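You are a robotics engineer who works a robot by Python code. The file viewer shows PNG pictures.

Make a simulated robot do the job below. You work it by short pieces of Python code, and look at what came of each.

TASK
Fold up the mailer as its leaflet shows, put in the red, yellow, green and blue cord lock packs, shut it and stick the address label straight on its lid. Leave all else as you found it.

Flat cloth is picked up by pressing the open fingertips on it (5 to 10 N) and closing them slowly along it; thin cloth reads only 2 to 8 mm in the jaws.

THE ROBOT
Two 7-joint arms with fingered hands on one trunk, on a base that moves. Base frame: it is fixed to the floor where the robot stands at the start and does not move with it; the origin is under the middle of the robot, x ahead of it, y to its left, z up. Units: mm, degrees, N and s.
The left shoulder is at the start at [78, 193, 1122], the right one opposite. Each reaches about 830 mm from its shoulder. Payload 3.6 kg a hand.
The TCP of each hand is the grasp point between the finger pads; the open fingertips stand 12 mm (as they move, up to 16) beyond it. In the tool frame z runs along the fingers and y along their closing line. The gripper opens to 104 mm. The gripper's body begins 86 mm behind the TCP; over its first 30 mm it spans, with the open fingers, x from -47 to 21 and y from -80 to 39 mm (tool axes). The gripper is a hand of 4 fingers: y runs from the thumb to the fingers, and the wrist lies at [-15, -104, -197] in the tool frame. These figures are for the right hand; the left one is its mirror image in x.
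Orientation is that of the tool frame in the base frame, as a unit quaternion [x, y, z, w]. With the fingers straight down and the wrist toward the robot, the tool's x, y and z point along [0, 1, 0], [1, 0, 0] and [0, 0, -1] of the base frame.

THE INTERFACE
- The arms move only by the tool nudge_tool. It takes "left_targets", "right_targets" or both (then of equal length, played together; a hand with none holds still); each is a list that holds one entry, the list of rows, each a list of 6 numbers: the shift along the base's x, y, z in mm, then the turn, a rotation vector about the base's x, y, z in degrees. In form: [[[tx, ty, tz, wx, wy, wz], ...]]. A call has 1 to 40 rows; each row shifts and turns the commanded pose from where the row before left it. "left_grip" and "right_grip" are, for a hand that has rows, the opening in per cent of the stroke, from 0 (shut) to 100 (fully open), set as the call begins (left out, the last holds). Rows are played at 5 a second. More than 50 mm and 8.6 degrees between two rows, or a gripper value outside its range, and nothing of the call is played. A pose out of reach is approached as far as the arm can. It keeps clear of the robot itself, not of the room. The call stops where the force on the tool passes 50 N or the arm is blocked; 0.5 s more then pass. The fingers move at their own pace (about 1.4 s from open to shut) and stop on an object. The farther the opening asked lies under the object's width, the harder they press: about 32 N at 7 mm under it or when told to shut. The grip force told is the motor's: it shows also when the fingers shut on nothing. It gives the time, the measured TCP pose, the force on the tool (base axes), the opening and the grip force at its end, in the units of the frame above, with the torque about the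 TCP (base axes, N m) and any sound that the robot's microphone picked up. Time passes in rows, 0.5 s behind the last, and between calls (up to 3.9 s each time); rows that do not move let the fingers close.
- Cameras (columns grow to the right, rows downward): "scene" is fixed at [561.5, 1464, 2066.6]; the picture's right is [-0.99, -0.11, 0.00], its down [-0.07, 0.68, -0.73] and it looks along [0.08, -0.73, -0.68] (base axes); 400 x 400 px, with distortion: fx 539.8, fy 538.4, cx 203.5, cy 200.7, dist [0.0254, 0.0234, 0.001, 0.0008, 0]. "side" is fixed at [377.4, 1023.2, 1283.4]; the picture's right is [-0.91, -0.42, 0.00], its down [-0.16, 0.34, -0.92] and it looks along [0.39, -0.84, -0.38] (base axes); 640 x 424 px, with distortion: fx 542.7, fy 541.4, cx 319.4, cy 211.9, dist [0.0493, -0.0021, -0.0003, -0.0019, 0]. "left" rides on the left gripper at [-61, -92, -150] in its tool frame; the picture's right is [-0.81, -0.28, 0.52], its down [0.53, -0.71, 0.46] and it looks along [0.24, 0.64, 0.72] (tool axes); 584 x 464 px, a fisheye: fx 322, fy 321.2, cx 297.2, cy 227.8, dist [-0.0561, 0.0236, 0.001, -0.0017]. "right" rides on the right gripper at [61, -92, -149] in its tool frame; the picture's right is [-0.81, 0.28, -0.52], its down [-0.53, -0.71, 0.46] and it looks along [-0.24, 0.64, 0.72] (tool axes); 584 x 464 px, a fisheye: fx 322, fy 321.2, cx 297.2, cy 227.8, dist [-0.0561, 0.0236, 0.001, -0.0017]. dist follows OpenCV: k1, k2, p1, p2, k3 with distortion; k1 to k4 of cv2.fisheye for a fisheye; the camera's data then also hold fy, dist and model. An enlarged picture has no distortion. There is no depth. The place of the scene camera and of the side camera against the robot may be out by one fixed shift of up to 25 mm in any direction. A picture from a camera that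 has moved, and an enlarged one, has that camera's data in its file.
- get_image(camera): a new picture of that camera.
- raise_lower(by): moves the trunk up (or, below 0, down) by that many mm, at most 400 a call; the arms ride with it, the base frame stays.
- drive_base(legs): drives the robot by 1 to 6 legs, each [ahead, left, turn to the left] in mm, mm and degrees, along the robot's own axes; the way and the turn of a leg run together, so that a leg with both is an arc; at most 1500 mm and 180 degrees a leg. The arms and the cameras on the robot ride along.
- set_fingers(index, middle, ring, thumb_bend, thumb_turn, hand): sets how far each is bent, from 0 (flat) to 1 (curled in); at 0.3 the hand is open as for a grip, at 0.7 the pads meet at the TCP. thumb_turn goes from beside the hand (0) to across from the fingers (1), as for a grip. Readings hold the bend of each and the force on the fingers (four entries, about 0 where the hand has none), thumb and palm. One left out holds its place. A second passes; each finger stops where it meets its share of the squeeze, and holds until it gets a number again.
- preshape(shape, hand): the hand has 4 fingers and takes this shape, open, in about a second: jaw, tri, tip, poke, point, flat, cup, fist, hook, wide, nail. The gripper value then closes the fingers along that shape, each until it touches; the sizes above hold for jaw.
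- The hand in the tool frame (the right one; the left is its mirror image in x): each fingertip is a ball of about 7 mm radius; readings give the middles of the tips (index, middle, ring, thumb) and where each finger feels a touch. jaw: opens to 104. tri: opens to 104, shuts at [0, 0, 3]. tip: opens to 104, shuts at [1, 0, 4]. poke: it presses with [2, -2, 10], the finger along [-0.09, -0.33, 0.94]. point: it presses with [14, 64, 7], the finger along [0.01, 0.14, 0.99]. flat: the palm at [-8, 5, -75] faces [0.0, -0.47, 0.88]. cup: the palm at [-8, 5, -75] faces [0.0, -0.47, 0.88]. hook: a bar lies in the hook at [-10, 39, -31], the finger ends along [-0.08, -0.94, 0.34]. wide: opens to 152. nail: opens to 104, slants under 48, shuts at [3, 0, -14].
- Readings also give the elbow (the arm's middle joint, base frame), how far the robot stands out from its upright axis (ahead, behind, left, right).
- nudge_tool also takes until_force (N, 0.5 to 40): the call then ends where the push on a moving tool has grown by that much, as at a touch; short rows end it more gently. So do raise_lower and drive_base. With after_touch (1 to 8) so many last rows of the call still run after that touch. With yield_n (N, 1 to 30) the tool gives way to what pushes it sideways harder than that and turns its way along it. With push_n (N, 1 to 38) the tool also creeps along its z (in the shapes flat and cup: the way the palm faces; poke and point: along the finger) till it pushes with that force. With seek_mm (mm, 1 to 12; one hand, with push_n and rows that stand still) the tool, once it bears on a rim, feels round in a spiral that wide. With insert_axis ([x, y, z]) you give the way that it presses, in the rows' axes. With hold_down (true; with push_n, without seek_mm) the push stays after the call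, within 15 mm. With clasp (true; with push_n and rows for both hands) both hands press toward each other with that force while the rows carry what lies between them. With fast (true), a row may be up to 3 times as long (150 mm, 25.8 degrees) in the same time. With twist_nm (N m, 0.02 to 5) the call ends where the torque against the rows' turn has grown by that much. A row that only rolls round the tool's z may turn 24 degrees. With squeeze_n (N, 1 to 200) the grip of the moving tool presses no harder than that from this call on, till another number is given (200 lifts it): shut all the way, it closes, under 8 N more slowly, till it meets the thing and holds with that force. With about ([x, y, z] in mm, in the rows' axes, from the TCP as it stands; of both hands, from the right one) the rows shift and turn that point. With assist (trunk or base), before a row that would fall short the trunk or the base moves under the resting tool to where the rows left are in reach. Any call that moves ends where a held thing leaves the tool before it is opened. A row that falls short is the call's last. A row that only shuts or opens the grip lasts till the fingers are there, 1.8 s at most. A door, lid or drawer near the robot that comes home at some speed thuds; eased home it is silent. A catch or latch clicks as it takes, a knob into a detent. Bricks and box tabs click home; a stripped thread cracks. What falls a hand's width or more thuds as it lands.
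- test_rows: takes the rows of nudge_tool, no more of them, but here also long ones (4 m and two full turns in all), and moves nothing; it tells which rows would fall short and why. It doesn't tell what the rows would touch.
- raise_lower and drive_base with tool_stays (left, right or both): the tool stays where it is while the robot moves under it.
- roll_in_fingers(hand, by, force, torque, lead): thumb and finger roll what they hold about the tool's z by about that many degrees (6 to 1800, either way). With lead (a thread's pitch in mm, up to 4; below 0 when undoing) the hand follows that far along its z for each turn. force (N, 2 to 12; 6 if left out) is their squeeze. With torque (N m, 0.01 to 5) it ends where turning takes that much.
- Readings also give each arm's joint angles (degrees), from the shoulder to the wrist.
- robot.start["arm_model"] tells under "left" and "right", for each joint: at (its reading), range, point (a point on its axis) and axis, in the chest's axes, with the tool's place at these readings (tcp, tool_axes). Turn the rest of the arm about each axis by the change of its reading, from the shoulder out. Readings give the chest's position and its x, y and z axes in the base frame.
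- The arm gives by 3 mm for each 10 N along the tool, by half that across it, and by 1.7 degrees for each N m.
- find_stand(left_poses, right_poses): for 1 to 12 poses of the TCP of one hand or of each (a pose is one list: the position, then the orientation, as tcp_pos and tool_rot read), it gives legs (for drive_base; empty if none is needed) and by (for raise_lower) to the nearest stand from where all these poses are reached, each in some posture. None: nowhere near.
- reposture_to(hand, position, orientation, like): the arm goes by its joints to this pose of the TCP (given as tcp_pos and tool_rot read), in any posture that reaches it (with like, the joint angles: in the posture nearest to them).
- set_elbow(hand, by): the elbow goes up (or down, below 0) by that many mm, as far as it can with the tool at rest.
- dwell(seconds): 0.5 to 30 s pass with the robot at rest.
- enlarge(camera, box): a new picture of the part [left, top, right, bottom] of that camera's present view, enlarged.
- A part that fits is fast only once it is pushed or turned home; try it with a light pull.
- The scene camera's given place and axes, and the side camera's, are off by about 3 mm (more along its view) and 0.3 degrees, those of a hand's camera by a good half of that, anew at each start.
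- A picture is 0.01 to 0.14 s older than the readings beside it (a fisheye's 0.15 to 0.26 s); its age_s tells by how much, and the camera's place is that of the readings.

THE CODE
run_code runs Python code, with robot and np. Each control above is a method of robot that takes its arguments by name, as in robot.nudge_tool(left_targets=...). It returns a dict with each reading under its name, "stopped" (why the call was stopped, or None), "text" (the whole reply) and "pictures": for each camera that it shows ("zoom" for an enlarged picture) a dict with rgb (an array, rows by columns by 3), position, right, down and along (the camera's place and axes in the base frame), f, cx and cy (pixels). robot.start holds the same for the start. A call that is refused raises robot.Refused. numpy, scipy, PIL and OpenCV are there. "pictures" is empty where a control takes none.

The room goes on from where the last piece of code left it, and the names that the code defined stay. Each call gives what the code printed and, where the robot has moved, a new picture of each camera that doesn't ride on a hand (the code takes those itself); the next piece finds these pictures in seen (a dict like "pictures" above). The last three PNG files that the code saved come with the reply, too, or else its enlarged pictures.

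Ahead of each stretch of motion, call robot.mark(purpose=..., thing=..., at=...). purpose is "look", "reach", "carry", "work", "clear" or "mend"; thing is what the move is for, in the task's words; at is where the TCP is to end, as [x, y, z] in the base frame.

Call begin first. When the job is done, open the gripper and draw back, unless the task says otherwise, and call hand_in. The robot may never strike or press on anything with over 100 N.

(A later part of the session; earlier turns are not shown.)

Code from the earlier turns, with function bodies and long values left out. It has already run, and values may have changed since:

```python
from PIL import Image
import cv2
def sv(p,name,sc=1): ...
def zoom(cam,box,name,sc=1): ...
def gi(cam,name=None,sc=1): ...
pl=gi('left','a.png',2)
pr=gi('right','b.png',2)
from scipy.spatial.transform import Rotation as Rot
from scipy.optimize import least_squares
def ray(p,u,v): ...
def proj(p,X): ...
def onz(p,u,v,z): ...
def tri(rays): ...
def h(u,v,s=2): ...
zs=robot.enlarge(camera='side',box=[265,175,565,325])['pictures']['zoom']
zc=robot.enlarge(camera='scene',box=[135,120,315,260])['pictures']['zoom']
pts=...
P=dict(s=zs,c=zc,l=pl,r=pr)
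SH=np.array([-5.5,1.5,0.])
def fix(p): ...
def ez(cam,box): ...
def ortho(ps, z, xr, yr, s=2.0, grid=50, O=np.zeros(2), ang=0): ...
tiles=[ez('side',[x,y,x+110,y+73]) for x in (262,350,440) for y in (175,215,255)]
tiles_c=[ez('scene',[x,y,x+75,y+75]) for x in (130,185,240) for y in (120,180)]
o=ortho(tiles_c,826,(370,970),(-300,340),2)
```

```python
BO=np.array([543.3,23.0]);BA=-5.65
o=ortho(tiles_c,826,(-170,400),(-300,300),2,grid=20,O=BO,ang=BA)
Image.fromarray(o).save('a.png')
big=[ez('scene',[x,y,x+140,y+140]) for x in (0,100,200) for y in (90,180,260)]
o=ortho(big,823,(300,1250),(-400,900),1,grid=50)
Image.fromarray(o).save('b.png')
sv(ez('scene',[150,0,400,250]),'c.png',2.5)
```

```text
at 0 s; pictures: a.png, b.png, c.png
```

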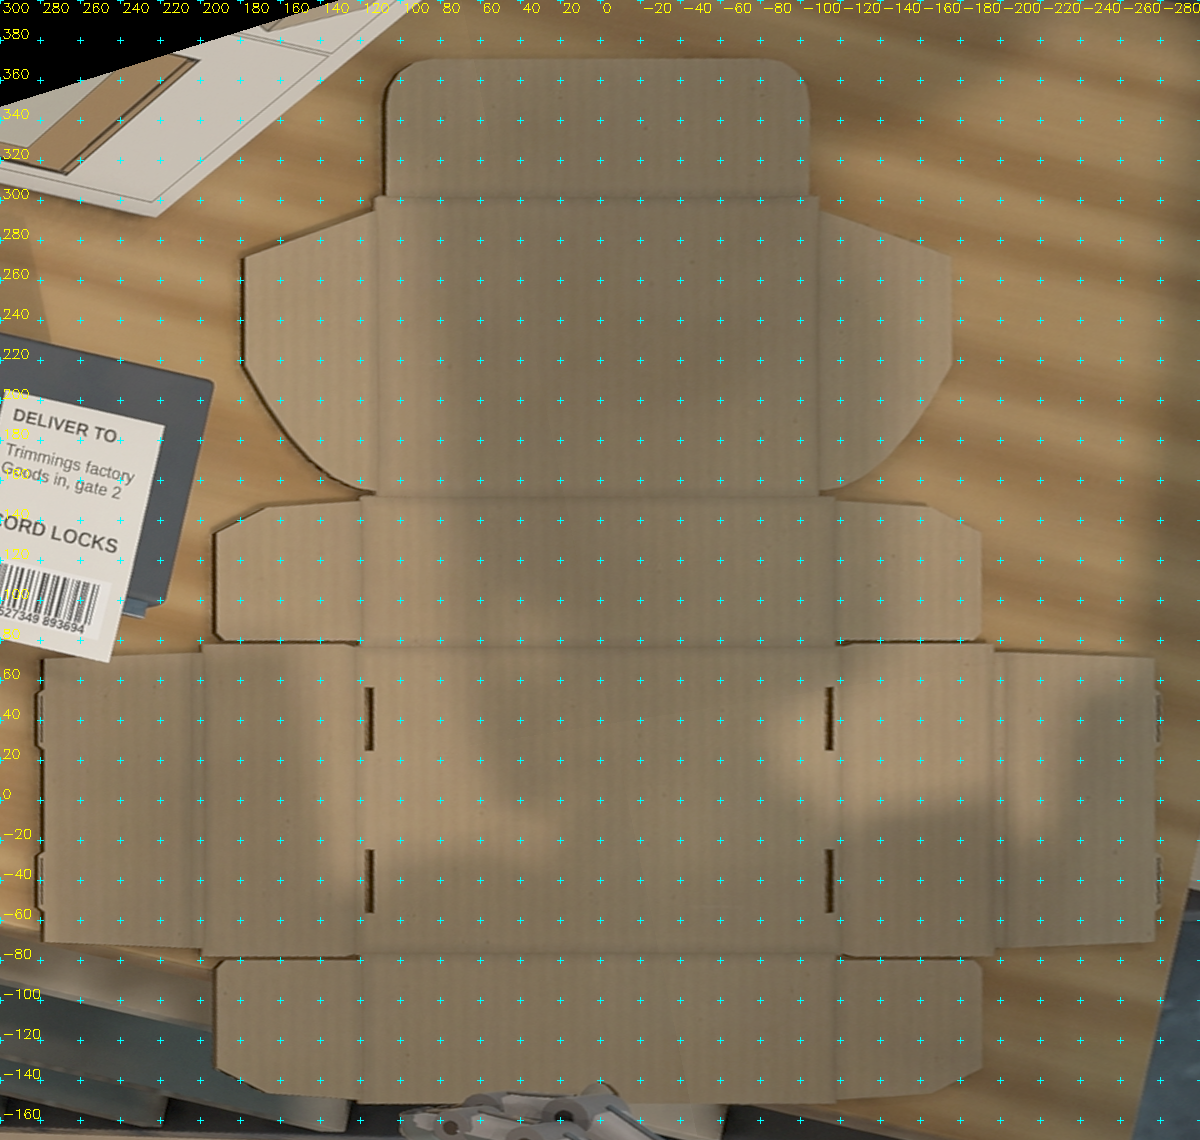

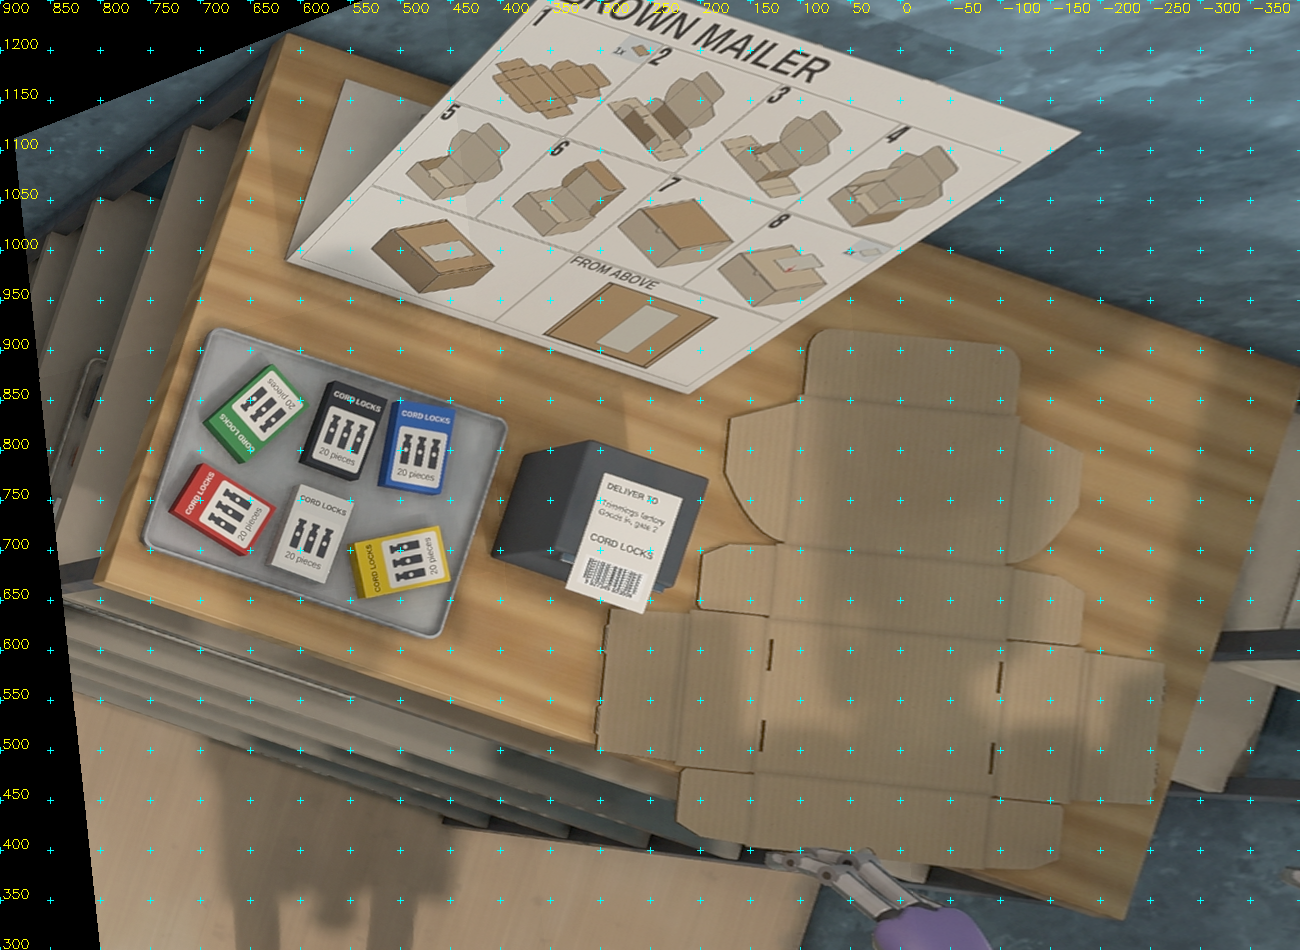

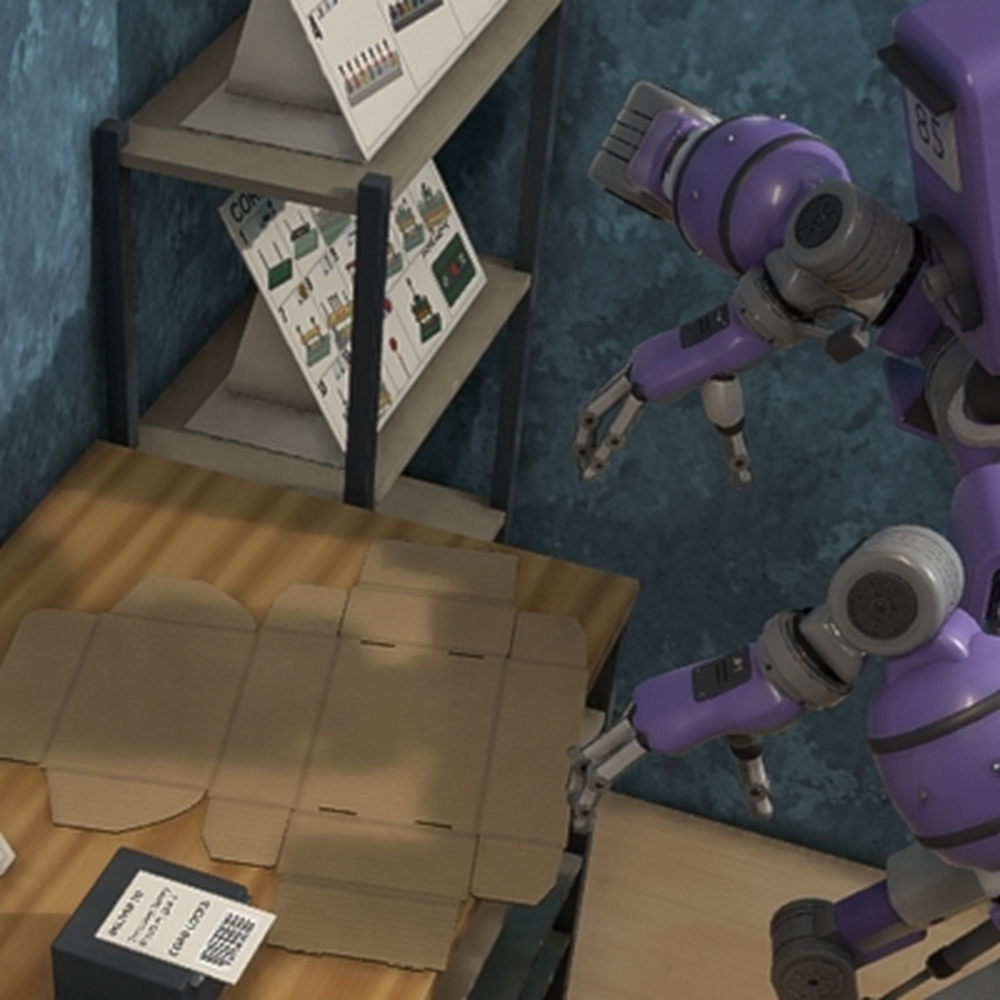

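```python
a=ez('side',[480,70,640,200]);sv(a,'a.png',2)
b=ez('scene',[275,140,375,230]);sv(b,'b.png',2.5)
c=ez('side',[350,265,460,325]);sv(c,'c.png',2)
```

```text
at 0 s; pictures: a.png, b.png, c.png
```

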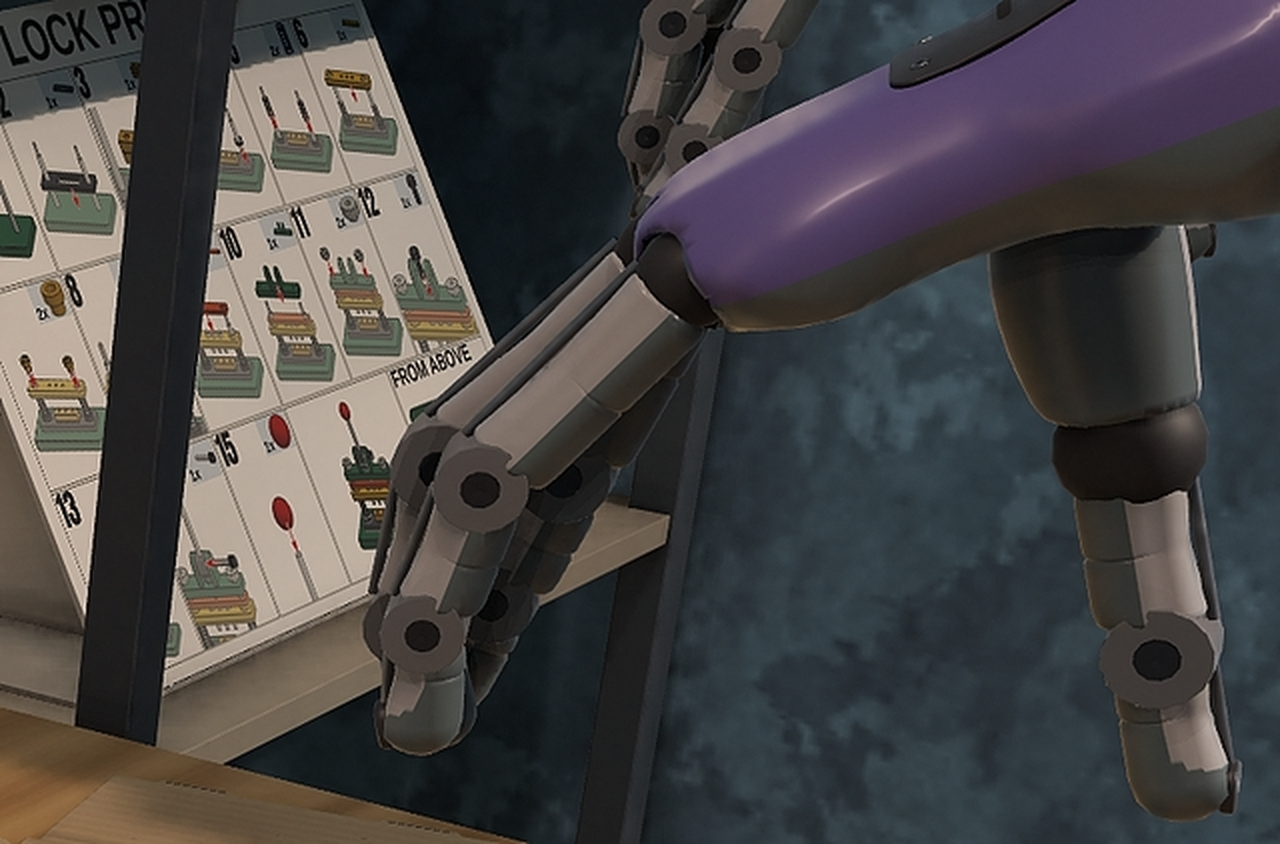

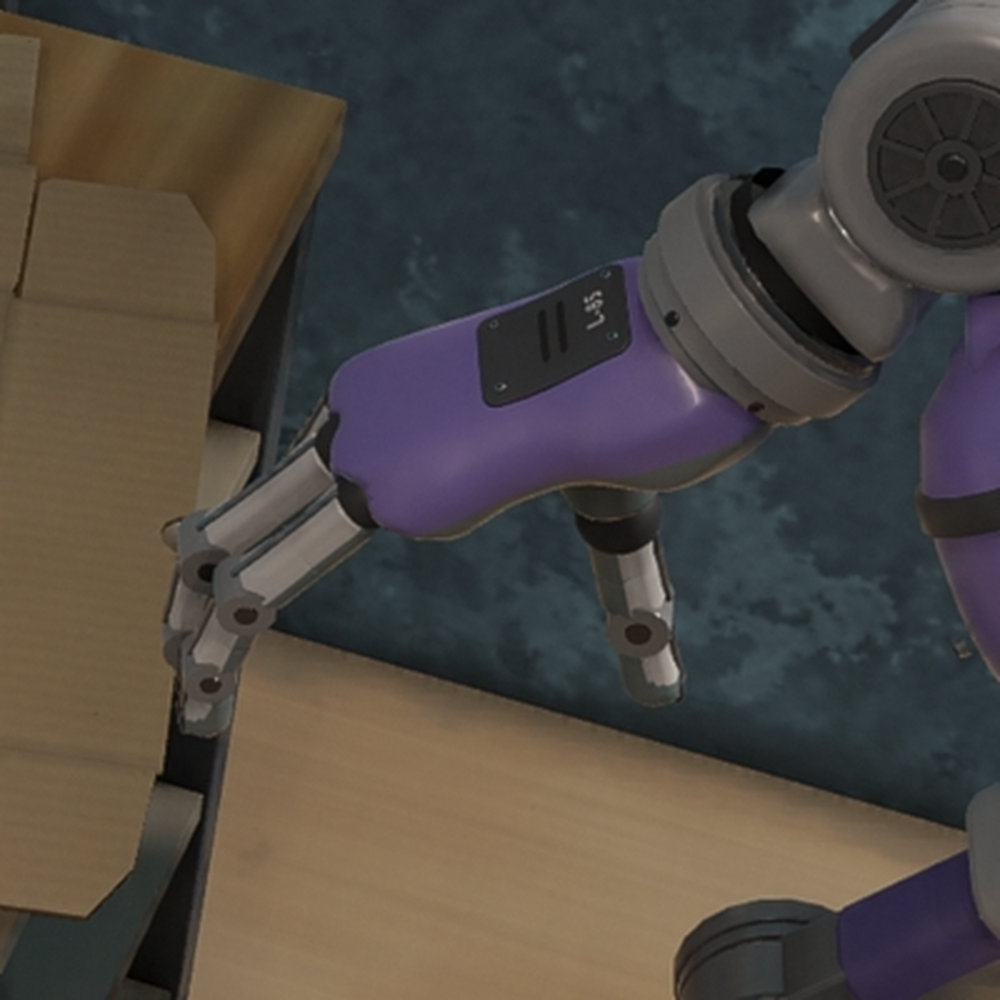

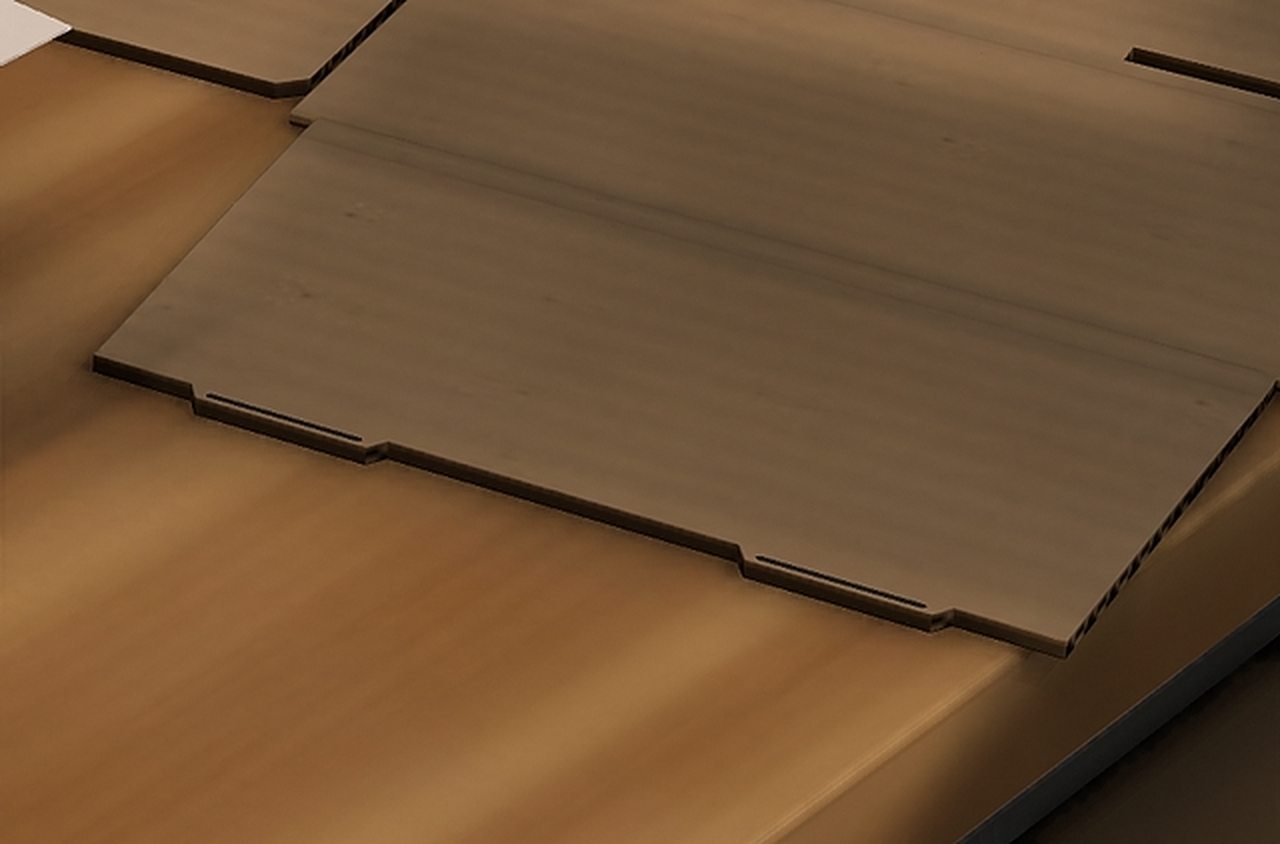

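```python
S=robot.start
def pose(r,hd): return np.array(r[hd+'_tcp_pos'],float),Rot.from_quat(r[hd+'_tool_rot'])
pL,RL=pose(S,'left')
def T2(sa,sb):
    X,e=tri([ray(a,*h(*sa,2)),ray(b,*h(*sb,2.5))]); return RL.inv().apply(X-pL),e
for n,sa,sb in [('ringMCP',(675,280),(355,503)),('ringPIP',(480,489),(245,616)),('ringDIP',(422,636),(210,686)),('ringtip',(422,712),(203,712)),('midPIP',(432,467),(206,572)),
   ('thIP',(1157,660),(638,634)),('thMCP',(1130,458),(618,520)),('thtip',(1175,770),(652,676)),('screw',(921,65),(501,387))]:
    print(n,T2(sa,sb))
# silhouette of the hand in the plane x=0 of the tool
o=[]
sa=ez('side',[470,0,640,200]); 
ys=np.arange(130,-220,-1/3.); zs_=np.arange(-280,40,1/3.)
for nm,cam,x0 in (('a.png',sa,20),('b.png',ez('scene',[280,100,400,220]),10)):
    Y,Z=np.meshgrid(ys,zs_)
    W=pL+RL.apply(np.stack([np.full_like(Y,x0),Y,Z],-1).reshape(-1,3))
    uv=proj(cam,W).reshape(Y.shape+(2,)).astype(np.float32)
    im=cv2.remap(cam['rgb'],uv[...,0],uv[...,1],cv2.INTER_CUBIC).copy()
    for y in range(-200,130,20):
        cv2.putText(im,str(y),(int((130-y)*3)-10,12),0,0.4,(255,255,0),1)
        for z in range(-260,40,20):
            cv2.drawMarker(im,(int((130-y)*3),int((z+280)*3)),(0,255,255),cv2.MARKER_CROSS,5,1)
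    for z in range(-260,40,20): cv2.putText(im,str(z),(0,int((z+280)*3)),0,0.4,(255,255,0),1)
    Image.fromarray(im).save(nm)
f1=fix(S['pictures']['side']);f2=fix(S['pictures']['scene'])
print({k:v for k,v in f1.items() if k!='rgb'})
for n,s1,s2 in [('post front top',(473,46),(299.5,72)),('post back top',(383,39),(195,49)),('table FR',(576,212),(0,0))]:
    if s2[0]: print(n,tri([ray(f1,*s1),ray(f2,*s2)]))
    else: print(n,onz(f1,*s1,823))
```

```text
ringMCP (array([ 36.6,  33.4, -85. ]), [0.5, 0.5])
ringPIP (array([ 42.2,  57.5, -48.9]), [0.2, 0.2])
ringDIP (array([ 40.4,  63.4, -21.9]), [0.3, 0.3])
ringtip (array([33. , 62.8, -5.8]), [0.1, 0.1])
midPIP (array([ 24.4,  67. , -47.3]), [0.3, 0.3])
thIP (array([ 10.8, -49.1, -24.2]), [0.0, 0.0])
thMCP (array([  1.6, -39.5, -55.2]), [0.1, 0.1])
thtip (array([  4.5, -56.3,  -3.9]), [0.4, 0.4])
screw (array([  30.2,    2.5, -120.5]), [0.2, 0.2])
{'position': array([ 371.9, 1024.7, 1283.4]), 'right': array([-0.9, -0.4,  0. ]), 'down': array([-0.2,  0.3, -0.9]), 'along': array([ 0.4, -0.8, -0.4]), 'f': 542.7, 'cx': 319.4, 'cy': 211.9, 'fy': 541.4, 'dist': array([ 0., -0., -0., -0.,  0.]), 'model': 'radial', 'age_s': 0.032}
post front top (array([ 484.7,   22.1, 1224.9]), [69.5, 69.5])
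post back top (array([ 780.7, -234.6, 1181.2]), [16.1, 16.1])
table FR [ 330.2 -228.8  823. ]
at 0 s; pictures: a.png, b.png
```

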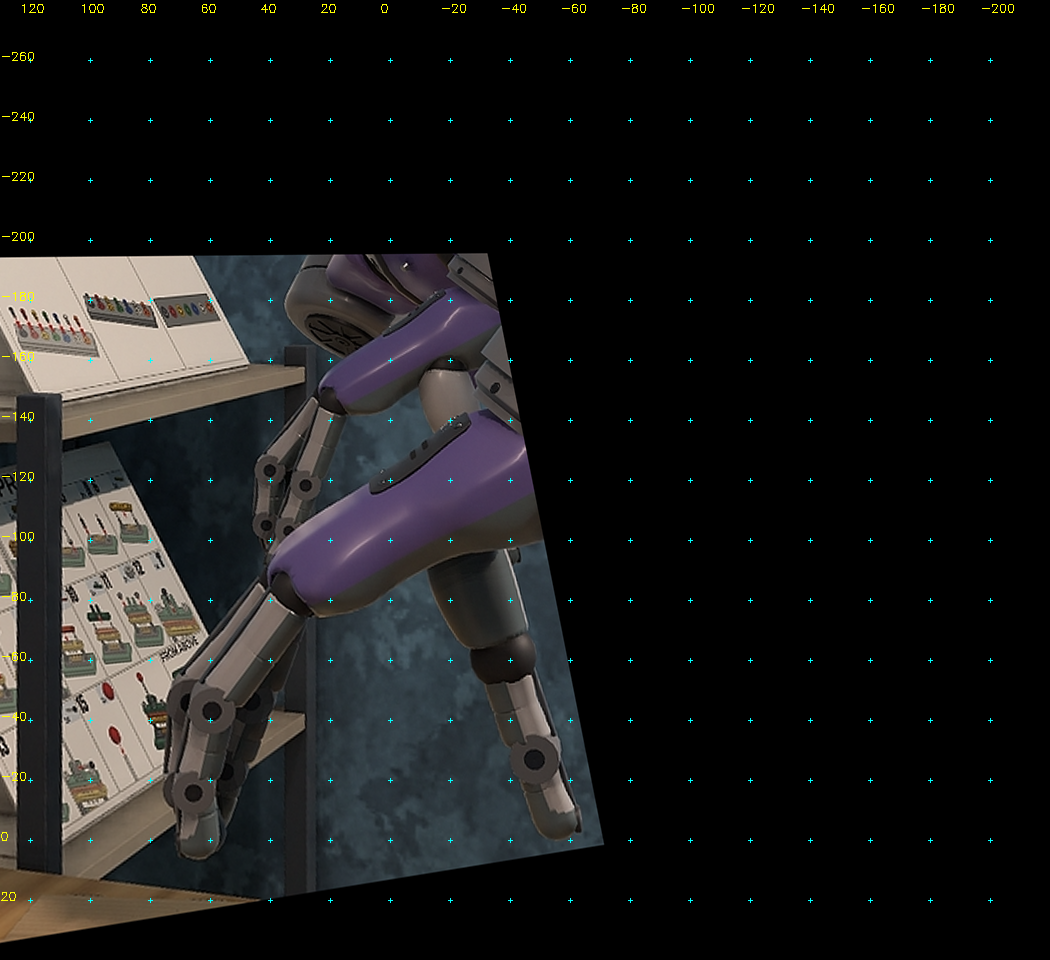

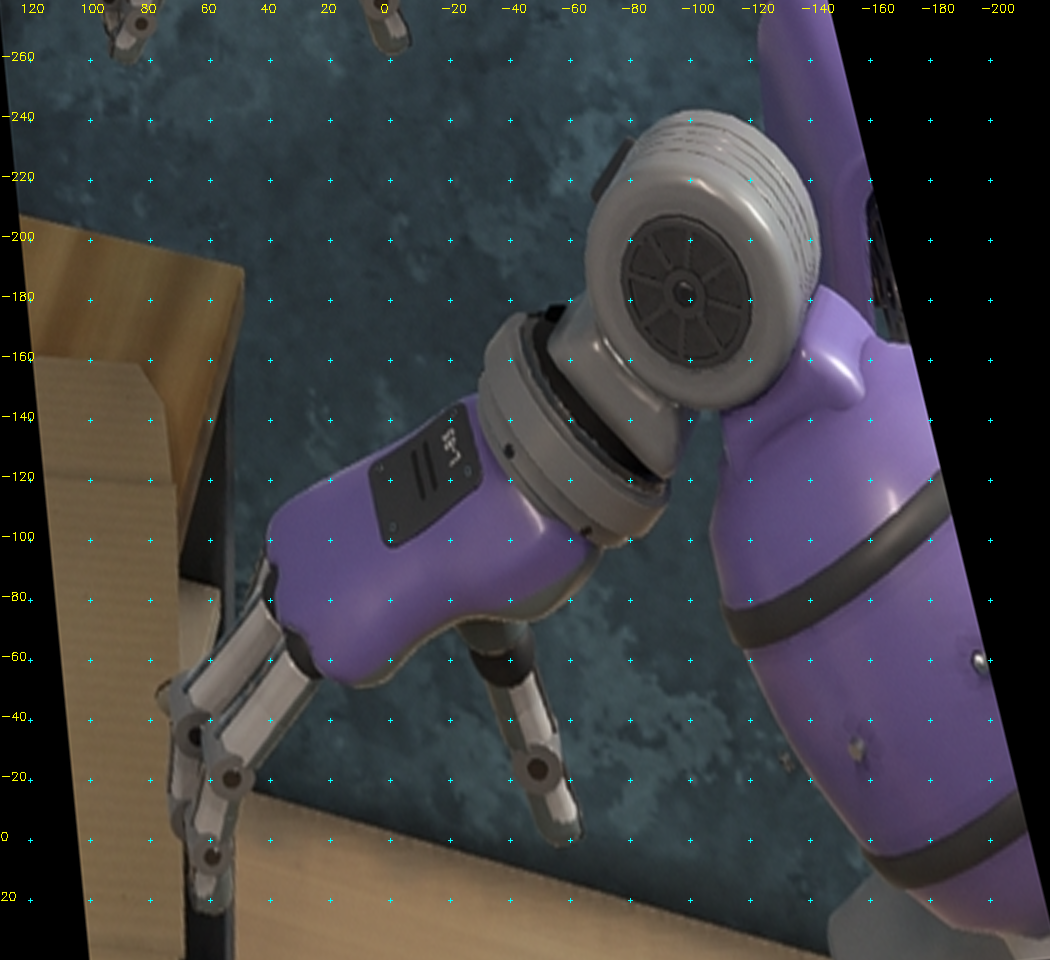

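```python
for n,s1,s2 in [('post front top',(473,46),(243.7,45)),('post back top',(383,39),(178,31))]:
    print(n,tri([ray(f1,*s1),ray(f2,*s2)]))
# table frame
TA=-18.2
nT=np.array([np.cos(np.radians(TA)),np.sin(np.radians(TA))]);tT=np.array([-nT[1],nT[0]])
def nt(X): X=np.array(X,float);return np.array([X[:2]@nT,X[:2]@tT]+list(X[2:]))
print('FR',nt([330,-224]),'FL',nt([668,806]),'box',nt(BO))
za=ez('side',[240,220,370,325]); zb=ez('scene',[135,120,315,260])
pp={'lab_bl':((348,271),(171,597)),'lab_br':((627,149),(220,524)),'lab_fr':((1051,333),(370,574)),'lab_fl':((775,477),(326,650)),
    'pr_br':((610,92),(201,497)),'pr_fl_top':((565,458),(270,655)),'pr_fl_bot':((568,797),(268,725)),'pr_bl_bot':((198,592),(126,679))}
for k,(s1,s2) in pp.items():
    X,e=tri([ray(za,*h(*s1)),ray(zb,*h(*s2))]); print(k,X,nt(X),e)
for n,s1,s2 in [('post front top',(473,46),(243.7,45)),('post back top',(383,39),(178,31))]:
    print(n,nt(tri([ray(f1,*s1),ray(f2,*s2)])[0]))
AM=S['arm_model']
def fk(hd,q,full=False):
    m=AM[hd];R=np.eye(3);t=np.zeros(3);P=[]
    for i in range(7):
        ax=np.array(m['axis'][i]);pt=np.array(m['point'][i]);P.append(R@pt+t)
        Ri=Rot.from_rotvec(ax/np.linalg.norm(ax)*np.radians(q[i]-m['at'][i])).as_matrix()
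        t=t+R@(pt-Ri@pt);R=R@Ri
    p=R@np.array(m['tcp'])+t;Rt=R@np.array(m['tool_axes']).T
    return (p,Rt,P) if full else (p,Rt)
def chest(r): return np.array(r['chest position'],float),np.array(r['chest axes'],float).T
cp,cR=chest(S)
for hd in('left','right'):
    p,Rt,P=fk(hd,S[hd+'_joint angles'],True);print(cp+cR@p,[cp+cR@x for x in P]);print(cR@Rt)
```

```text
post front top (array([ 607. , -346.2, 1156.6]), [3.4, 3.4])
post back top (array([ 856.9, -426. , 1158.9]), [3.9, 3.9])
FR [ 383.5 -109.7] FL [382.8 974.3] box [508.9 191.5]
lab_bl [763.2 370.6 901.6] [609.2 590.5 901.6] [0.8, 0.8]
lab_br [739.8 297.1 900.8] [610.  513.3 900.8] [0.5, 0.5]
lab_fr [632.8 331.  897.8] [497.7 512.1 897.8] [0.4, 0.4]
lab_fl [655.7 405.7 899.8] [496.1 590.2 899.8] [1.0, 1.0]
pr_br [756.8 270.9 899.8] [634.3 493.7 899.8] [0.6, 0.6]
pr_fl_top [691.9 415.5 900.6] [527.5 610.8 900.6] [1.7, 1.7]
pr_fl_bot [694.3 412.4 826.7] [530.8 608.6 826.7] [1.8, 1.8]
pr_bl_bot [795.7 380.3 826.8] [637.1 609.8 826.8] [0.6, 0.6]
post front top [ 684.8 -139.3 1156.6]
post back top [ 947.1 -137.1 1158.9]
[ 362.5  369.7 1076.3] [array([  78.8,  124.6, 1121.3]), array([  78.8,  192.6, 1121.3]), array([  76.9,  283.4, 1098.7]), array([  92.5,  500.9, 1066.5]), array([ 154. ,  480.8, 1138.3]), array([ 258.3,  384.9, 1273.5]), array([ 291.4,  384.9, 1229.7])]
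[[-0.  1. -0.]
 [ 1.  0. -0.]
 [-0. -0. -1.]]
[ 355.3   18.5 1103.6] [array([  78.8, -124.6, 1121.3]), array([  78.8, -192.6, 1121.3]), array([ 163.5, -218.7, 1151.2]), array([ 364.3, -254.1, 1234.6]), array([ 343.4, -165.2, 1266.4]), array([ 250.5,    3.8, 1300.7]), array([ 283.7,    3.7, 1256.7])]
[[ 0.  1.  0.]
 [ 1. -0. -0.]
 [-0.  0. -1.]]
at 0 s; pictures: 046_zoom.png, 047_zoom.png
```

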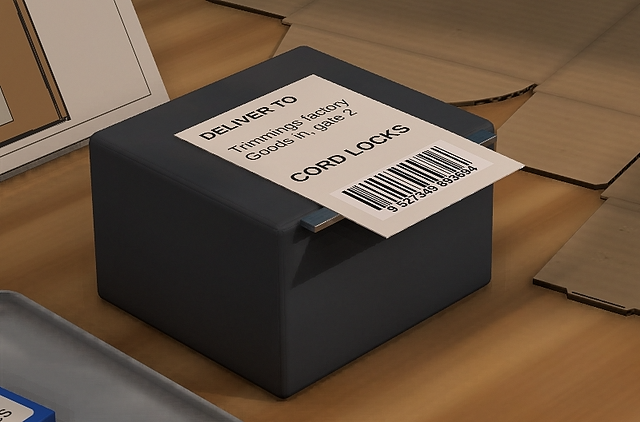

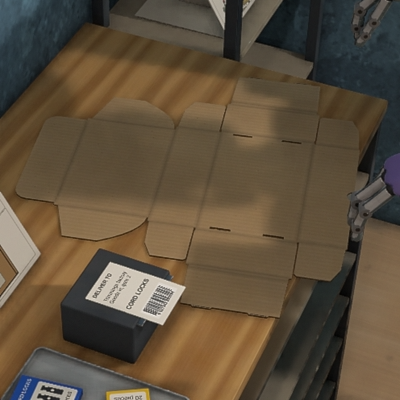

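```python
R0=Rot.from_matrix(np.array([[0,1,0],[1,0,0],[0,0,-1.]]).T)
def Rz(a):return Rot.from_euler('z',a,degrees=True)
def Ry(a):return Rot.from_euler('y',a,degrees=True)
def Rx(a):return Rot.from_euler('x',a,degrees=True)
class Fr:
    def __init__(s,o,a,z): s.o=np.array([o[0],o[1],z],float);s.a=a;s.R=Rz(a)
    def P(s,u,v=None,w=None):
        x=np.array(u,float) if v is None else np.array([u,v,w],float)
        return s.o+s.R.apply(x)
    def inv(s,X): return s.R.inv().apply(np.array(X,float)-s.o)
    def ori(s,yaw=0,pitch=0,roll=0): return Rz(s.a+yaw)*Ry(-pitch)*Rx(roll)*R0
    def pose(s,at,yaw=0,pitch=0,roll=0,tip=(0,0,0)):
        R=s.ori(yaw,pitch,roll); return s.P(at)-R.apply(np.array(tip,float)),R
def NT(n,t): return n*nT+t*tT
B0=Fr(BO,BA,825.); B1=Fr(NT(415,165),TA,825.); TF=Fr([0,0],TA,0)
def ik(hd,p,R,cp,cR,q0=None,tries=6):
    m=AM[hd];lo,hi=np.array(m['range']).T;mid=(lo+hi)/2
    pc=cR.T@(p-cp);Rc=cR.T@R.as_matrix()
    def f(q):
        a,b=fk(hd,q)
        return np.r_[(a-pc),200*Rot.from_matrix(b@Rc.T).as_rotvec(),0.6*((q-mid)/(hi-lo)*2)**3]
    rng=np.random.default_rng(0);out=[]
    seeds=[q0] if q0 is not None else [np.array([20,45,20*s,100,60*s2,-50*s3,0]) for s in(1,-1) for s2 in(1,-1) for s3 in(1,-1)]
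    for s in seeds:
        r=least_squares(f,np.clip(s,lo+1,hi-1),bounds=(lo,hi),max_nfev=60)
        out.append((r.cost,r.x,np.linalg.norm(r.fun[:6])))
    out.sort(key=lambda x:x[0]);return out[0][1],out[0][2]
def stand(n,t,dz=0,dx=0):
    Rb=Rz(TA).as_matrix();return np.r_[NT(n,t),0]+Rb@np.array([60+dx,0,1131.7+dz]),Rb@cR
FT=(12,106,-19)
tests={'front0':('left',B0.pose((-125,80,-20),-45,tip=FT)),'front1':('left',B0.pose((-50,80,50),-45,tip=FT)),
 'hold':('right',B0.pose((10,30,12),20)),'see':('right',B1.pose((-5,0,12),0,15)),
 'back0':('left',B1.pose((225,150,6),-65,tip=FT)),'back1':('left',B1.pose((50,150,120),-95,tip=FT)),
 'side0':('left',B1.pose((-65,240,-20),-70,tip=FT)),'side1':('left',B1.pose((0,118,28),-90))}
for st in [(-30,170,0,0),(0,170,0,0),(-60,170,0,0)]:
    c_,R_=stand(*st);print(st)
    for k,(hd,(p,R)) in tests.items():
        q,e=ik(hd,p,R,c_,R_);print('  ',k,q.round(0),round(e,1),'elbow',nt(c_+R_@fk(hd,q,True)[2][3]).round(0))
def PQ(pr): return list(map(float,pr[0]))+list(map(float,pr[1].as_quat()))
print(robot.find_stand(left_poses=[PQ(v[1]) for v in tests.values() if v[0]=='left'],right_poses=[PQ(v[1]) for v in tests.values() if v[0]=='right'])['text'])
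```

```text
(-30, 170, 0, 0)
   front0 [ 33.  55. -35. 144.  33. -69.  29.] 34.3 elbow [ 78. 610. 932.]
   front1 [-13. 142.  15. 144.  15. -31. 108.] 8.5 elbow [ 240.  550. 1281.]
   hold [100.  22. -79. 100.  45. -68.  46.] 0.0 elbow [ 328. -115. 1018.]
   see [ 38.   1. -42. 132. -28. -94.  31.] 0.0 elbow [106. -11. 814.]
   back0 [ 91.  42. -54.  65.  94. -69. -55.] 0.0 elbow [ 268.  555. 1010.]
   back1 [104.  61. -65.  89. -64.  85. 112.] 0.0 elbow [ 217.  623. 1081.]
   side0 [ 21. 106. -32. 117. -37.  30.  89.] 0.0 elbow [  84.  667. 1186.]
   side1 [ 81.  50. -51. 111.  92. -75. -41.] 0.0 elbow [227. 585. 993.]
(0, 170, 0, 0)
   front0 [-38. 144.  12. 144. 164.  44. -53.] 52.4 elbow [ 327.  540. 1186.]
   front1 [-10. 147.  10. 144.   5. -25. 121.] 29.3 elbow [ 274.  528. 1300.]
   hold [100.  24. -82. 107.  43. -70.  51.] 0.0 elbow [ 355. -125. 1019.]
   see [ 32.  -0. -44. 136. -33. -94.  28.] 0.0 elbow [101.  -0. 810.]
   back0 [ 87.  48. -54.  75.  94. -67. -50.] 0.0 elbow [ 273.  579. 1008.]
   back1 [-20. 121.  38.  97. -34.  62.  95.] 0.0 elbow [ 228.  622. 1211.]
   side0 [ 33. 108. -46. 122. -36.  28.  85.] 0.0 elbow [  95.  666. 1196.]
   side1 [ 83.  55. -56. 118.  93. -70. -37.] 0.0 elbow [ 242.  604. 1010.]
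(-60, 170, 0, 0)
   front0 [ 37.  53. -36. 144.  31. -72.  30.] 14.9 elbow [ 61. 603. 925.]
   front1 [ 77.  64. -58. 140.  49. -68.  40.] 0.0 elbow [ 141.  633. 1023.]
   hold [100.  20. -78.  92.  47. -66.  40.] 0.0 elbow [ 302. -104. 1018.]
   see [ 45.   4. -42. 127. -22. -94.  35.] 0.0 elbow [111. -25. 822.]
   back0 [ 95.  35. -53.  51.  92. -72. -62.] 0.0 elbow [ 265.  523. 1016.]
   back1 [111.  57. -73.  80. -62.  85. 108.] 0.0 elbow [ 211.  607. 1093.]
   side0 [  7. 104. -14. 112. -39.  32.  92.] 0.0 elbow [  72.  667. 1174.]
   side1 [ 84.  46. -53. 103.  93. -76. -44.] 0.0 elbow [214. 572. 995.]
legs: [[150.0, 150.0, 0.0]]
by: 100.0
at 0 s; pictures: scene, side
```

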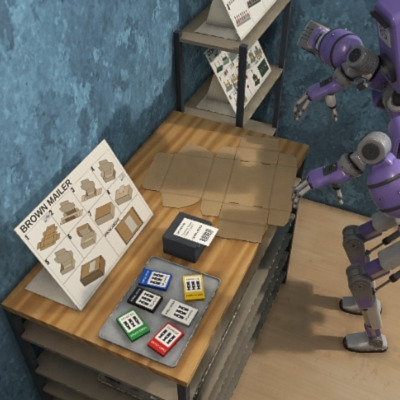

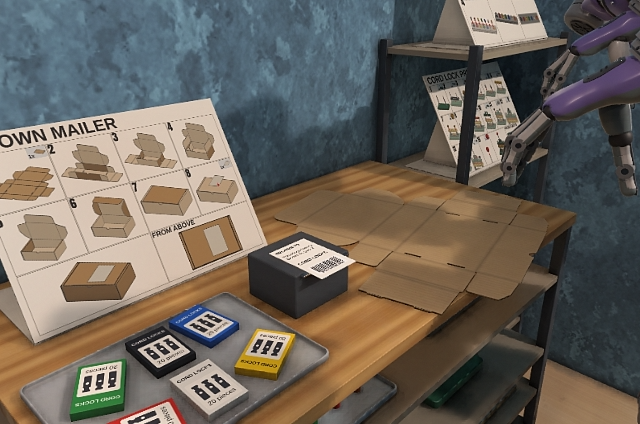

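```python
CMD={};LAST={}
def upd(r,sync=()):
    LAST['r']=r
    for hd in sync: CMD[hd]=pose(r,hd)
def st(r=None,F=None):
    r=r or LAST['r']
    print('stopped:',r['stopped'],'| t',r.get('time_s'),'| sound',r.get('sound'))
    for hd in('left','right'):
        p,R=pose(r,hd);c=CMD.get(hd,(p,R))
        print(hd,'pos',(F.inv(p) if F else p),'err',p-c[0],'rot err',np.degrees((R*c[1].inv()).as_rotvec()),'F',(F.R.inv().apply(r[hd+'_contact_force']) if F else r[hd+'_contact_force']),'w',r[hd+'_gripper_width'],r[hd+'_shape'])
        print('    q',r[hd+'_joint angles'],'ff',r[hd+'_finger forces'])
robot.mark(purpose='reach',thing='mailer',at=[430,60,1150])
r=robot.drive_base(legs=[[24,170,-18.3]]);print(r['text'])
r=robot.raise_lower(by=70);print(r['text']);upd(r,('left','right'))
print(nt(r['chest position']))
```

```text
time_s: 2.0
left_tcp_pos: [512.5, 398.0, 1076.2]
left_tool_rot: [0.812, 0.584, -0.002, -0.001]
left_contact_force: [0.3, 0.3, -0.3]
left_ft_torque: [-0.01, -0.01, -0.04]
left_gripper_width: 103.5
left_finger_force: 0.2
left_shape: jaw
left_bend: [0.3, 0.3, 0.3, 0.3, 0.97]
left_finger forces: [0.1, 0.0, 0.0, 0.0, 0.0, 0.0]
left_fingertips: [[-5.7, 58.3, 2.9], [11.5, 58.9, 3.7], [28.4, 59.8, 0.2], [-0.2, -59.4, 2.8]]
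left_joint angles: [26.6, 76.1, 51.4, 130.7, 87.8, -103.4, 30.3]
left_elbow: [295.5, 610.6, 1065.9]
right_tcp_pos: [394.8, 67.2, 1103.0]
right_tool_rot: [0.811, 0.585, -0.001, 0.001]
right_contact_force: [0.1, 0.4, -0.1]
right_ft_torque: [0.01, 0.04, 0.0]
right_gripper_width: 103.7
right_finger_force: 0.0
right_shape: jaw
right_bend: [0.3, 0.3, 0.3, 0.3, 0.97]
right_finger forces: [0.0, 0.1, 0.0, 0.1, 0.1, 0.0]
right_fingertips: [[6.0, 58.1, 3.5], [-10.7, 59.0, 4.7], [-28.0, 58.7, 0.0], [0.5, -59.7, 2.0]]
right_joint angles: [140.8, 16.2, -65.9, 127.9, -92.4, 115.2, -72.4]
right_elbow: [317.1, -194.0, 1236.5]
trunk travel left (down, up): [-354.0, 182.0]
robot x, y, heading: [54.1, 161.9, -18.1]
stands out: [441.0, 272.0, 572.0, 325.0]
chest position: [109.7, 143.6, 1131.7]
chest axes: [[0.8095, -0.2709, -0.5209], [0.3166, 0.9485, -0.0013], [0.4944, -0.1639, 0.8536]]
time_s: 3.4
left_tcp_pos: [510.9, 396.9, 1147.7]
left_tool_rot: [0.812, 0.584, -0.002, -0.001]
left_contact_force: [-0.3, 0.0, -0.4]
left_ft_torque: [0.05, 0.01, -0.01]
left_gripper_width: 103.5
left_finger_force: 0.0
left_shape: jaw
left_bend: [0.3, 0.3, 0.3, 0.3, 0.97]
left_finger forces: [0.1, 0.0, 0.0, 0.0, 0.0, 0.1]
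left_fingertips: [[-5.7, 58.3, 2.9], [11.5, 58.9, 3.7], [28.4, 59.8, 0.2], [-0.2, -59.4, 2.8]]
left_joint angles: [32.6, 75.6, 39.8, 129.0, 85.6, -104.3, 30.0]
left_elbow: [299.4, 604.5, 1134.9]
right_tcp_pos: [393.6, 65.9, 1172.8]
right_tool_rot: [0.811, 0.585, 0.0, 0.0]
right_contact_force: [0.4, 0.7, 1.2]
right_ft_torque: [0.05, 0.0, 0.03]
right_gripper_width: 103.7
right_finger_force: 0.2
right_shape: jaw
right_bend: [0.3, 0.3, 0.3, 0.3, 0.97]
right_finger forces: [0.0, 0.0, 0.0, 0.0, 0.0, 0.1]
right_fingertips: [[6.0, 58.1, 3.5], [-10.7, 59.0, 4.7], [-28.0, 58.7, 0.0], [0.5, -59.7, 2.0]]
right_joint angles: [134.3, 16.9, -66.4, 126.3, -94.7, 114.8, -75.3]
right_elbow: [305.4, -196.5, 1299.5]
trunk travel left (down, up): [-424.0, 112.0]
robot x, y, heading: [50.0, 162.6, -18.5]
stands out: [438.0, 260.0, 570.0, 329.0]
chest position: [95.1, 146.2, 1200.7]
chest axes: [[0.8518, -0.2836, -0.4405], [0.3158, 0.9488, -0.0001], [0.418, -0.139, 0.8977]]
[  44.7  168.6 1200.7]
at 3 s; pictures: scene, side
```

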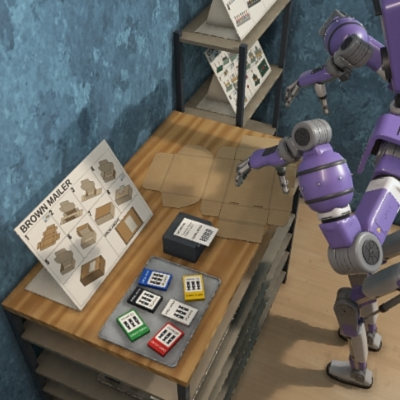

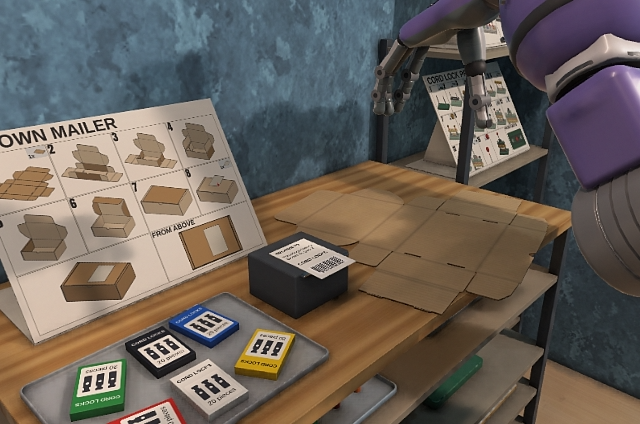

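```python
def interp(a,b,s):
    rv=(b[1]*a[1].inv()).as_rotvec(); return a[0]+(b[0]-a[0])*s,Rot.from_rotvec(rv*s)*a[1]
def dist(a,b): return np.linalg.norm(b[0]-a[0]),np.degrees((b[1]*a[1].inv()).magnitude())
def seg(a,b,n=None,mm=35,deg=7):
    d,g=dist(a,b); n=n or max(1,int(np.ceil(max(d/mm,g/deg))))
    return [interp(a,b,(i+1)/n) for i in range(n)]
def route(a,keys,mm=35,deg=7,smooth=1):
    out=[];c=a
    for k in keys:
        if len(k)==3: out+=seg(c,k[:2],mm=k[2],deg=deg)
        else: out+=seg(c,k,mm=mm,deg=deg)
        c=k[:2]
    for _ in range(smooth):
        full=[a]+out
        out=[interp(full[i],interp(full[i-1],full[i+1],.5),.5) for i in range(1,len(full)-1)]+[full[-1]]
    return out
def resample(a,ps,n):
    full=[a]+list(ps);m=len(ps);out=[]
    for i in range(1,n+1):
        s=i*m/n;k=min(int(np.floor(s)),m-1);out.append(interp(full[k],full[k+1],s-k))
    return out
def rows(a,ps):
    out=[]
    for b in ps:
        out.append([float(x) for x in np.r_[b[0]-a[0],np.degrees((b[1]*a[1].inv()).as_rotvec())]]);a=b
    return out
def args(left,right):
    kw={}
    if left is not None and right is not None and len(left)!=len(right):
        n=max(len(left),len(right));left=resample(CMD['left'],left,n);right=resample(CMD['right'],right,n)
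    if left is not None: kw['left_targets']=[rows(CMD['left'],left)]
    if right is not None: kw['right_targets']=[rows(CMD['right'],right)]
    return kw,left,right
def test(left=None,right=None):
    kw,_,_=args(left,right); r=robot.test_rows(**kw); print(r['text']); return r
def move(left=None,right=None,F=None,quiet=False,**kw):
    k,left,right=args(left,right)
    r=robot.nudge_tool(**k,**kw); LAST['r']=r
    special=r['stopped'] is not None or any(x in kw for x in('push_n','yield_n'))
    for hd,ps in(('left',left),('right',right)):
        if ps is not None: CMD[hd]=pose(r,hd) if special else ps[-1]
    if not quiet:
        extra=[l for l in r['text'].split('\n') if not l.startswith(('left_','right_','time_s','trunk','robot x','stands','chest'))]
        print(extra); st(r,F)
    return r
def tips(hd,r=None,F=None):
    r=r or LAST['r'];p,R=pose(r,hd);X=p+R.apply(np.array(r[hd+'_fingertips']));return F.inv(X) if F else X
cp,cR=chest(LAST['r'])
hov=B0.pose((10,25,110),20)
q,e=ik('right',*hov,cp,cR,q0=np.array([90,30,-60,105,45,-70,40.]));print(q,e)
q0,e=ik('right',*hov,cp,cR,q0=np.array(LAST['r']['right_joint angles'])*0.97);print(q0,e)
test(right=route(CMD['right'],[hov,B0.pose((10,25,12),20)]))
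```

```text
[ 97.5  23.8 -78.7 104.4  47.6 -71.6  47.8] 0.005836463848016696
[ 114.2   24.1  -98.6  104.4 -125.6   58.8 -120.8] 0.0006578609318724813
every row is in reach
right fingertips at the last pose, as now bent (base frame): [[610.0, 68.0, 835.0], [616.0, 52.0, 834.0], [620.0, 35.0, 838.0], [499.0, 33.0, 836.0]]
at 3 s; pictures: scene, side
```

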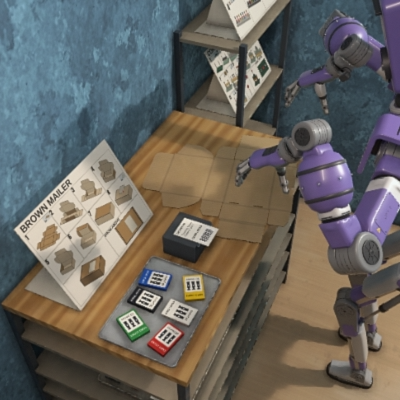

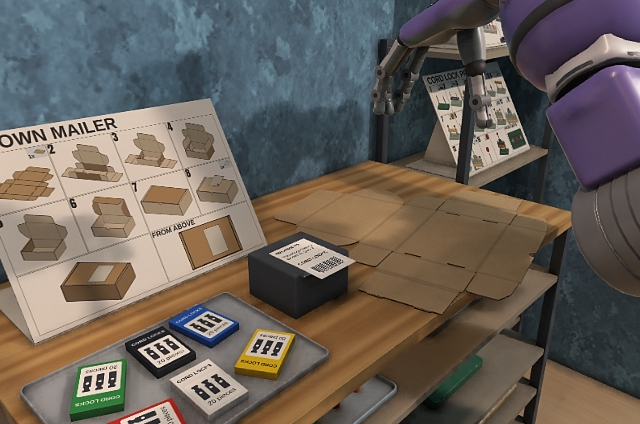

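```python
robot.mark(purpose='reach',thing='mailer',at=list(map(float,B0.P(10,25,12))))
r=robot.reposture_to(hand='right',position=PQ(hov)[:3],orientation=PQ(hov)[3:],like=[float(x) for x in q]);upd(r,('right',));st(r,B0)
r=robot.preshape(shape='flat',hand='left');upd(r);print(r['left_fingertips'],r['left_bend'])
pr=gi('right','a.png',2)
a=ez('side',[360,0,560,130]);sv(a,'b.png',2)
b=ez('scene',[220,120,320,220]);sv(b,'c.png',2.5)
```

```text
stopped: None | t 7.6 | sound None
left pos [-69.3 368.9 322.8] err [-0.2  0.   0.1] rot err [-0.  -0.2  0. ] F [ 0.6  0.4 -0.2] w 103.5 jaw
    q [32.4, 75.2, 39.8, 129.1, 85.3, -104.3, 30.0] ff [0.1, 0.0, 0.1, 0.0, 0.1, 0.0]
right pos [  9.3  24.7 109.6] err [0. 0. 0.] rot err [0. 0. 0.] F [-0.3 -0.2 -0.7] w 103.9 jaw
    q [95.6, 23.7, -76.8, 104.5, 46.8, -72.3, 46.5] ff [0.0, 0.1, 0.0, 0.0, 0.0, 0.1]
[[-12.2, 96.4, -25.2], [9.5, 104.7, -16.7], [32.2, 93.8, -20.2], [-48.0, 51.0, -45.5]] [0.0, 0.01, 0.03, 0.34, 0.16]
at 9 s; pictures: scene, side, a.png, b.png, c.png
```

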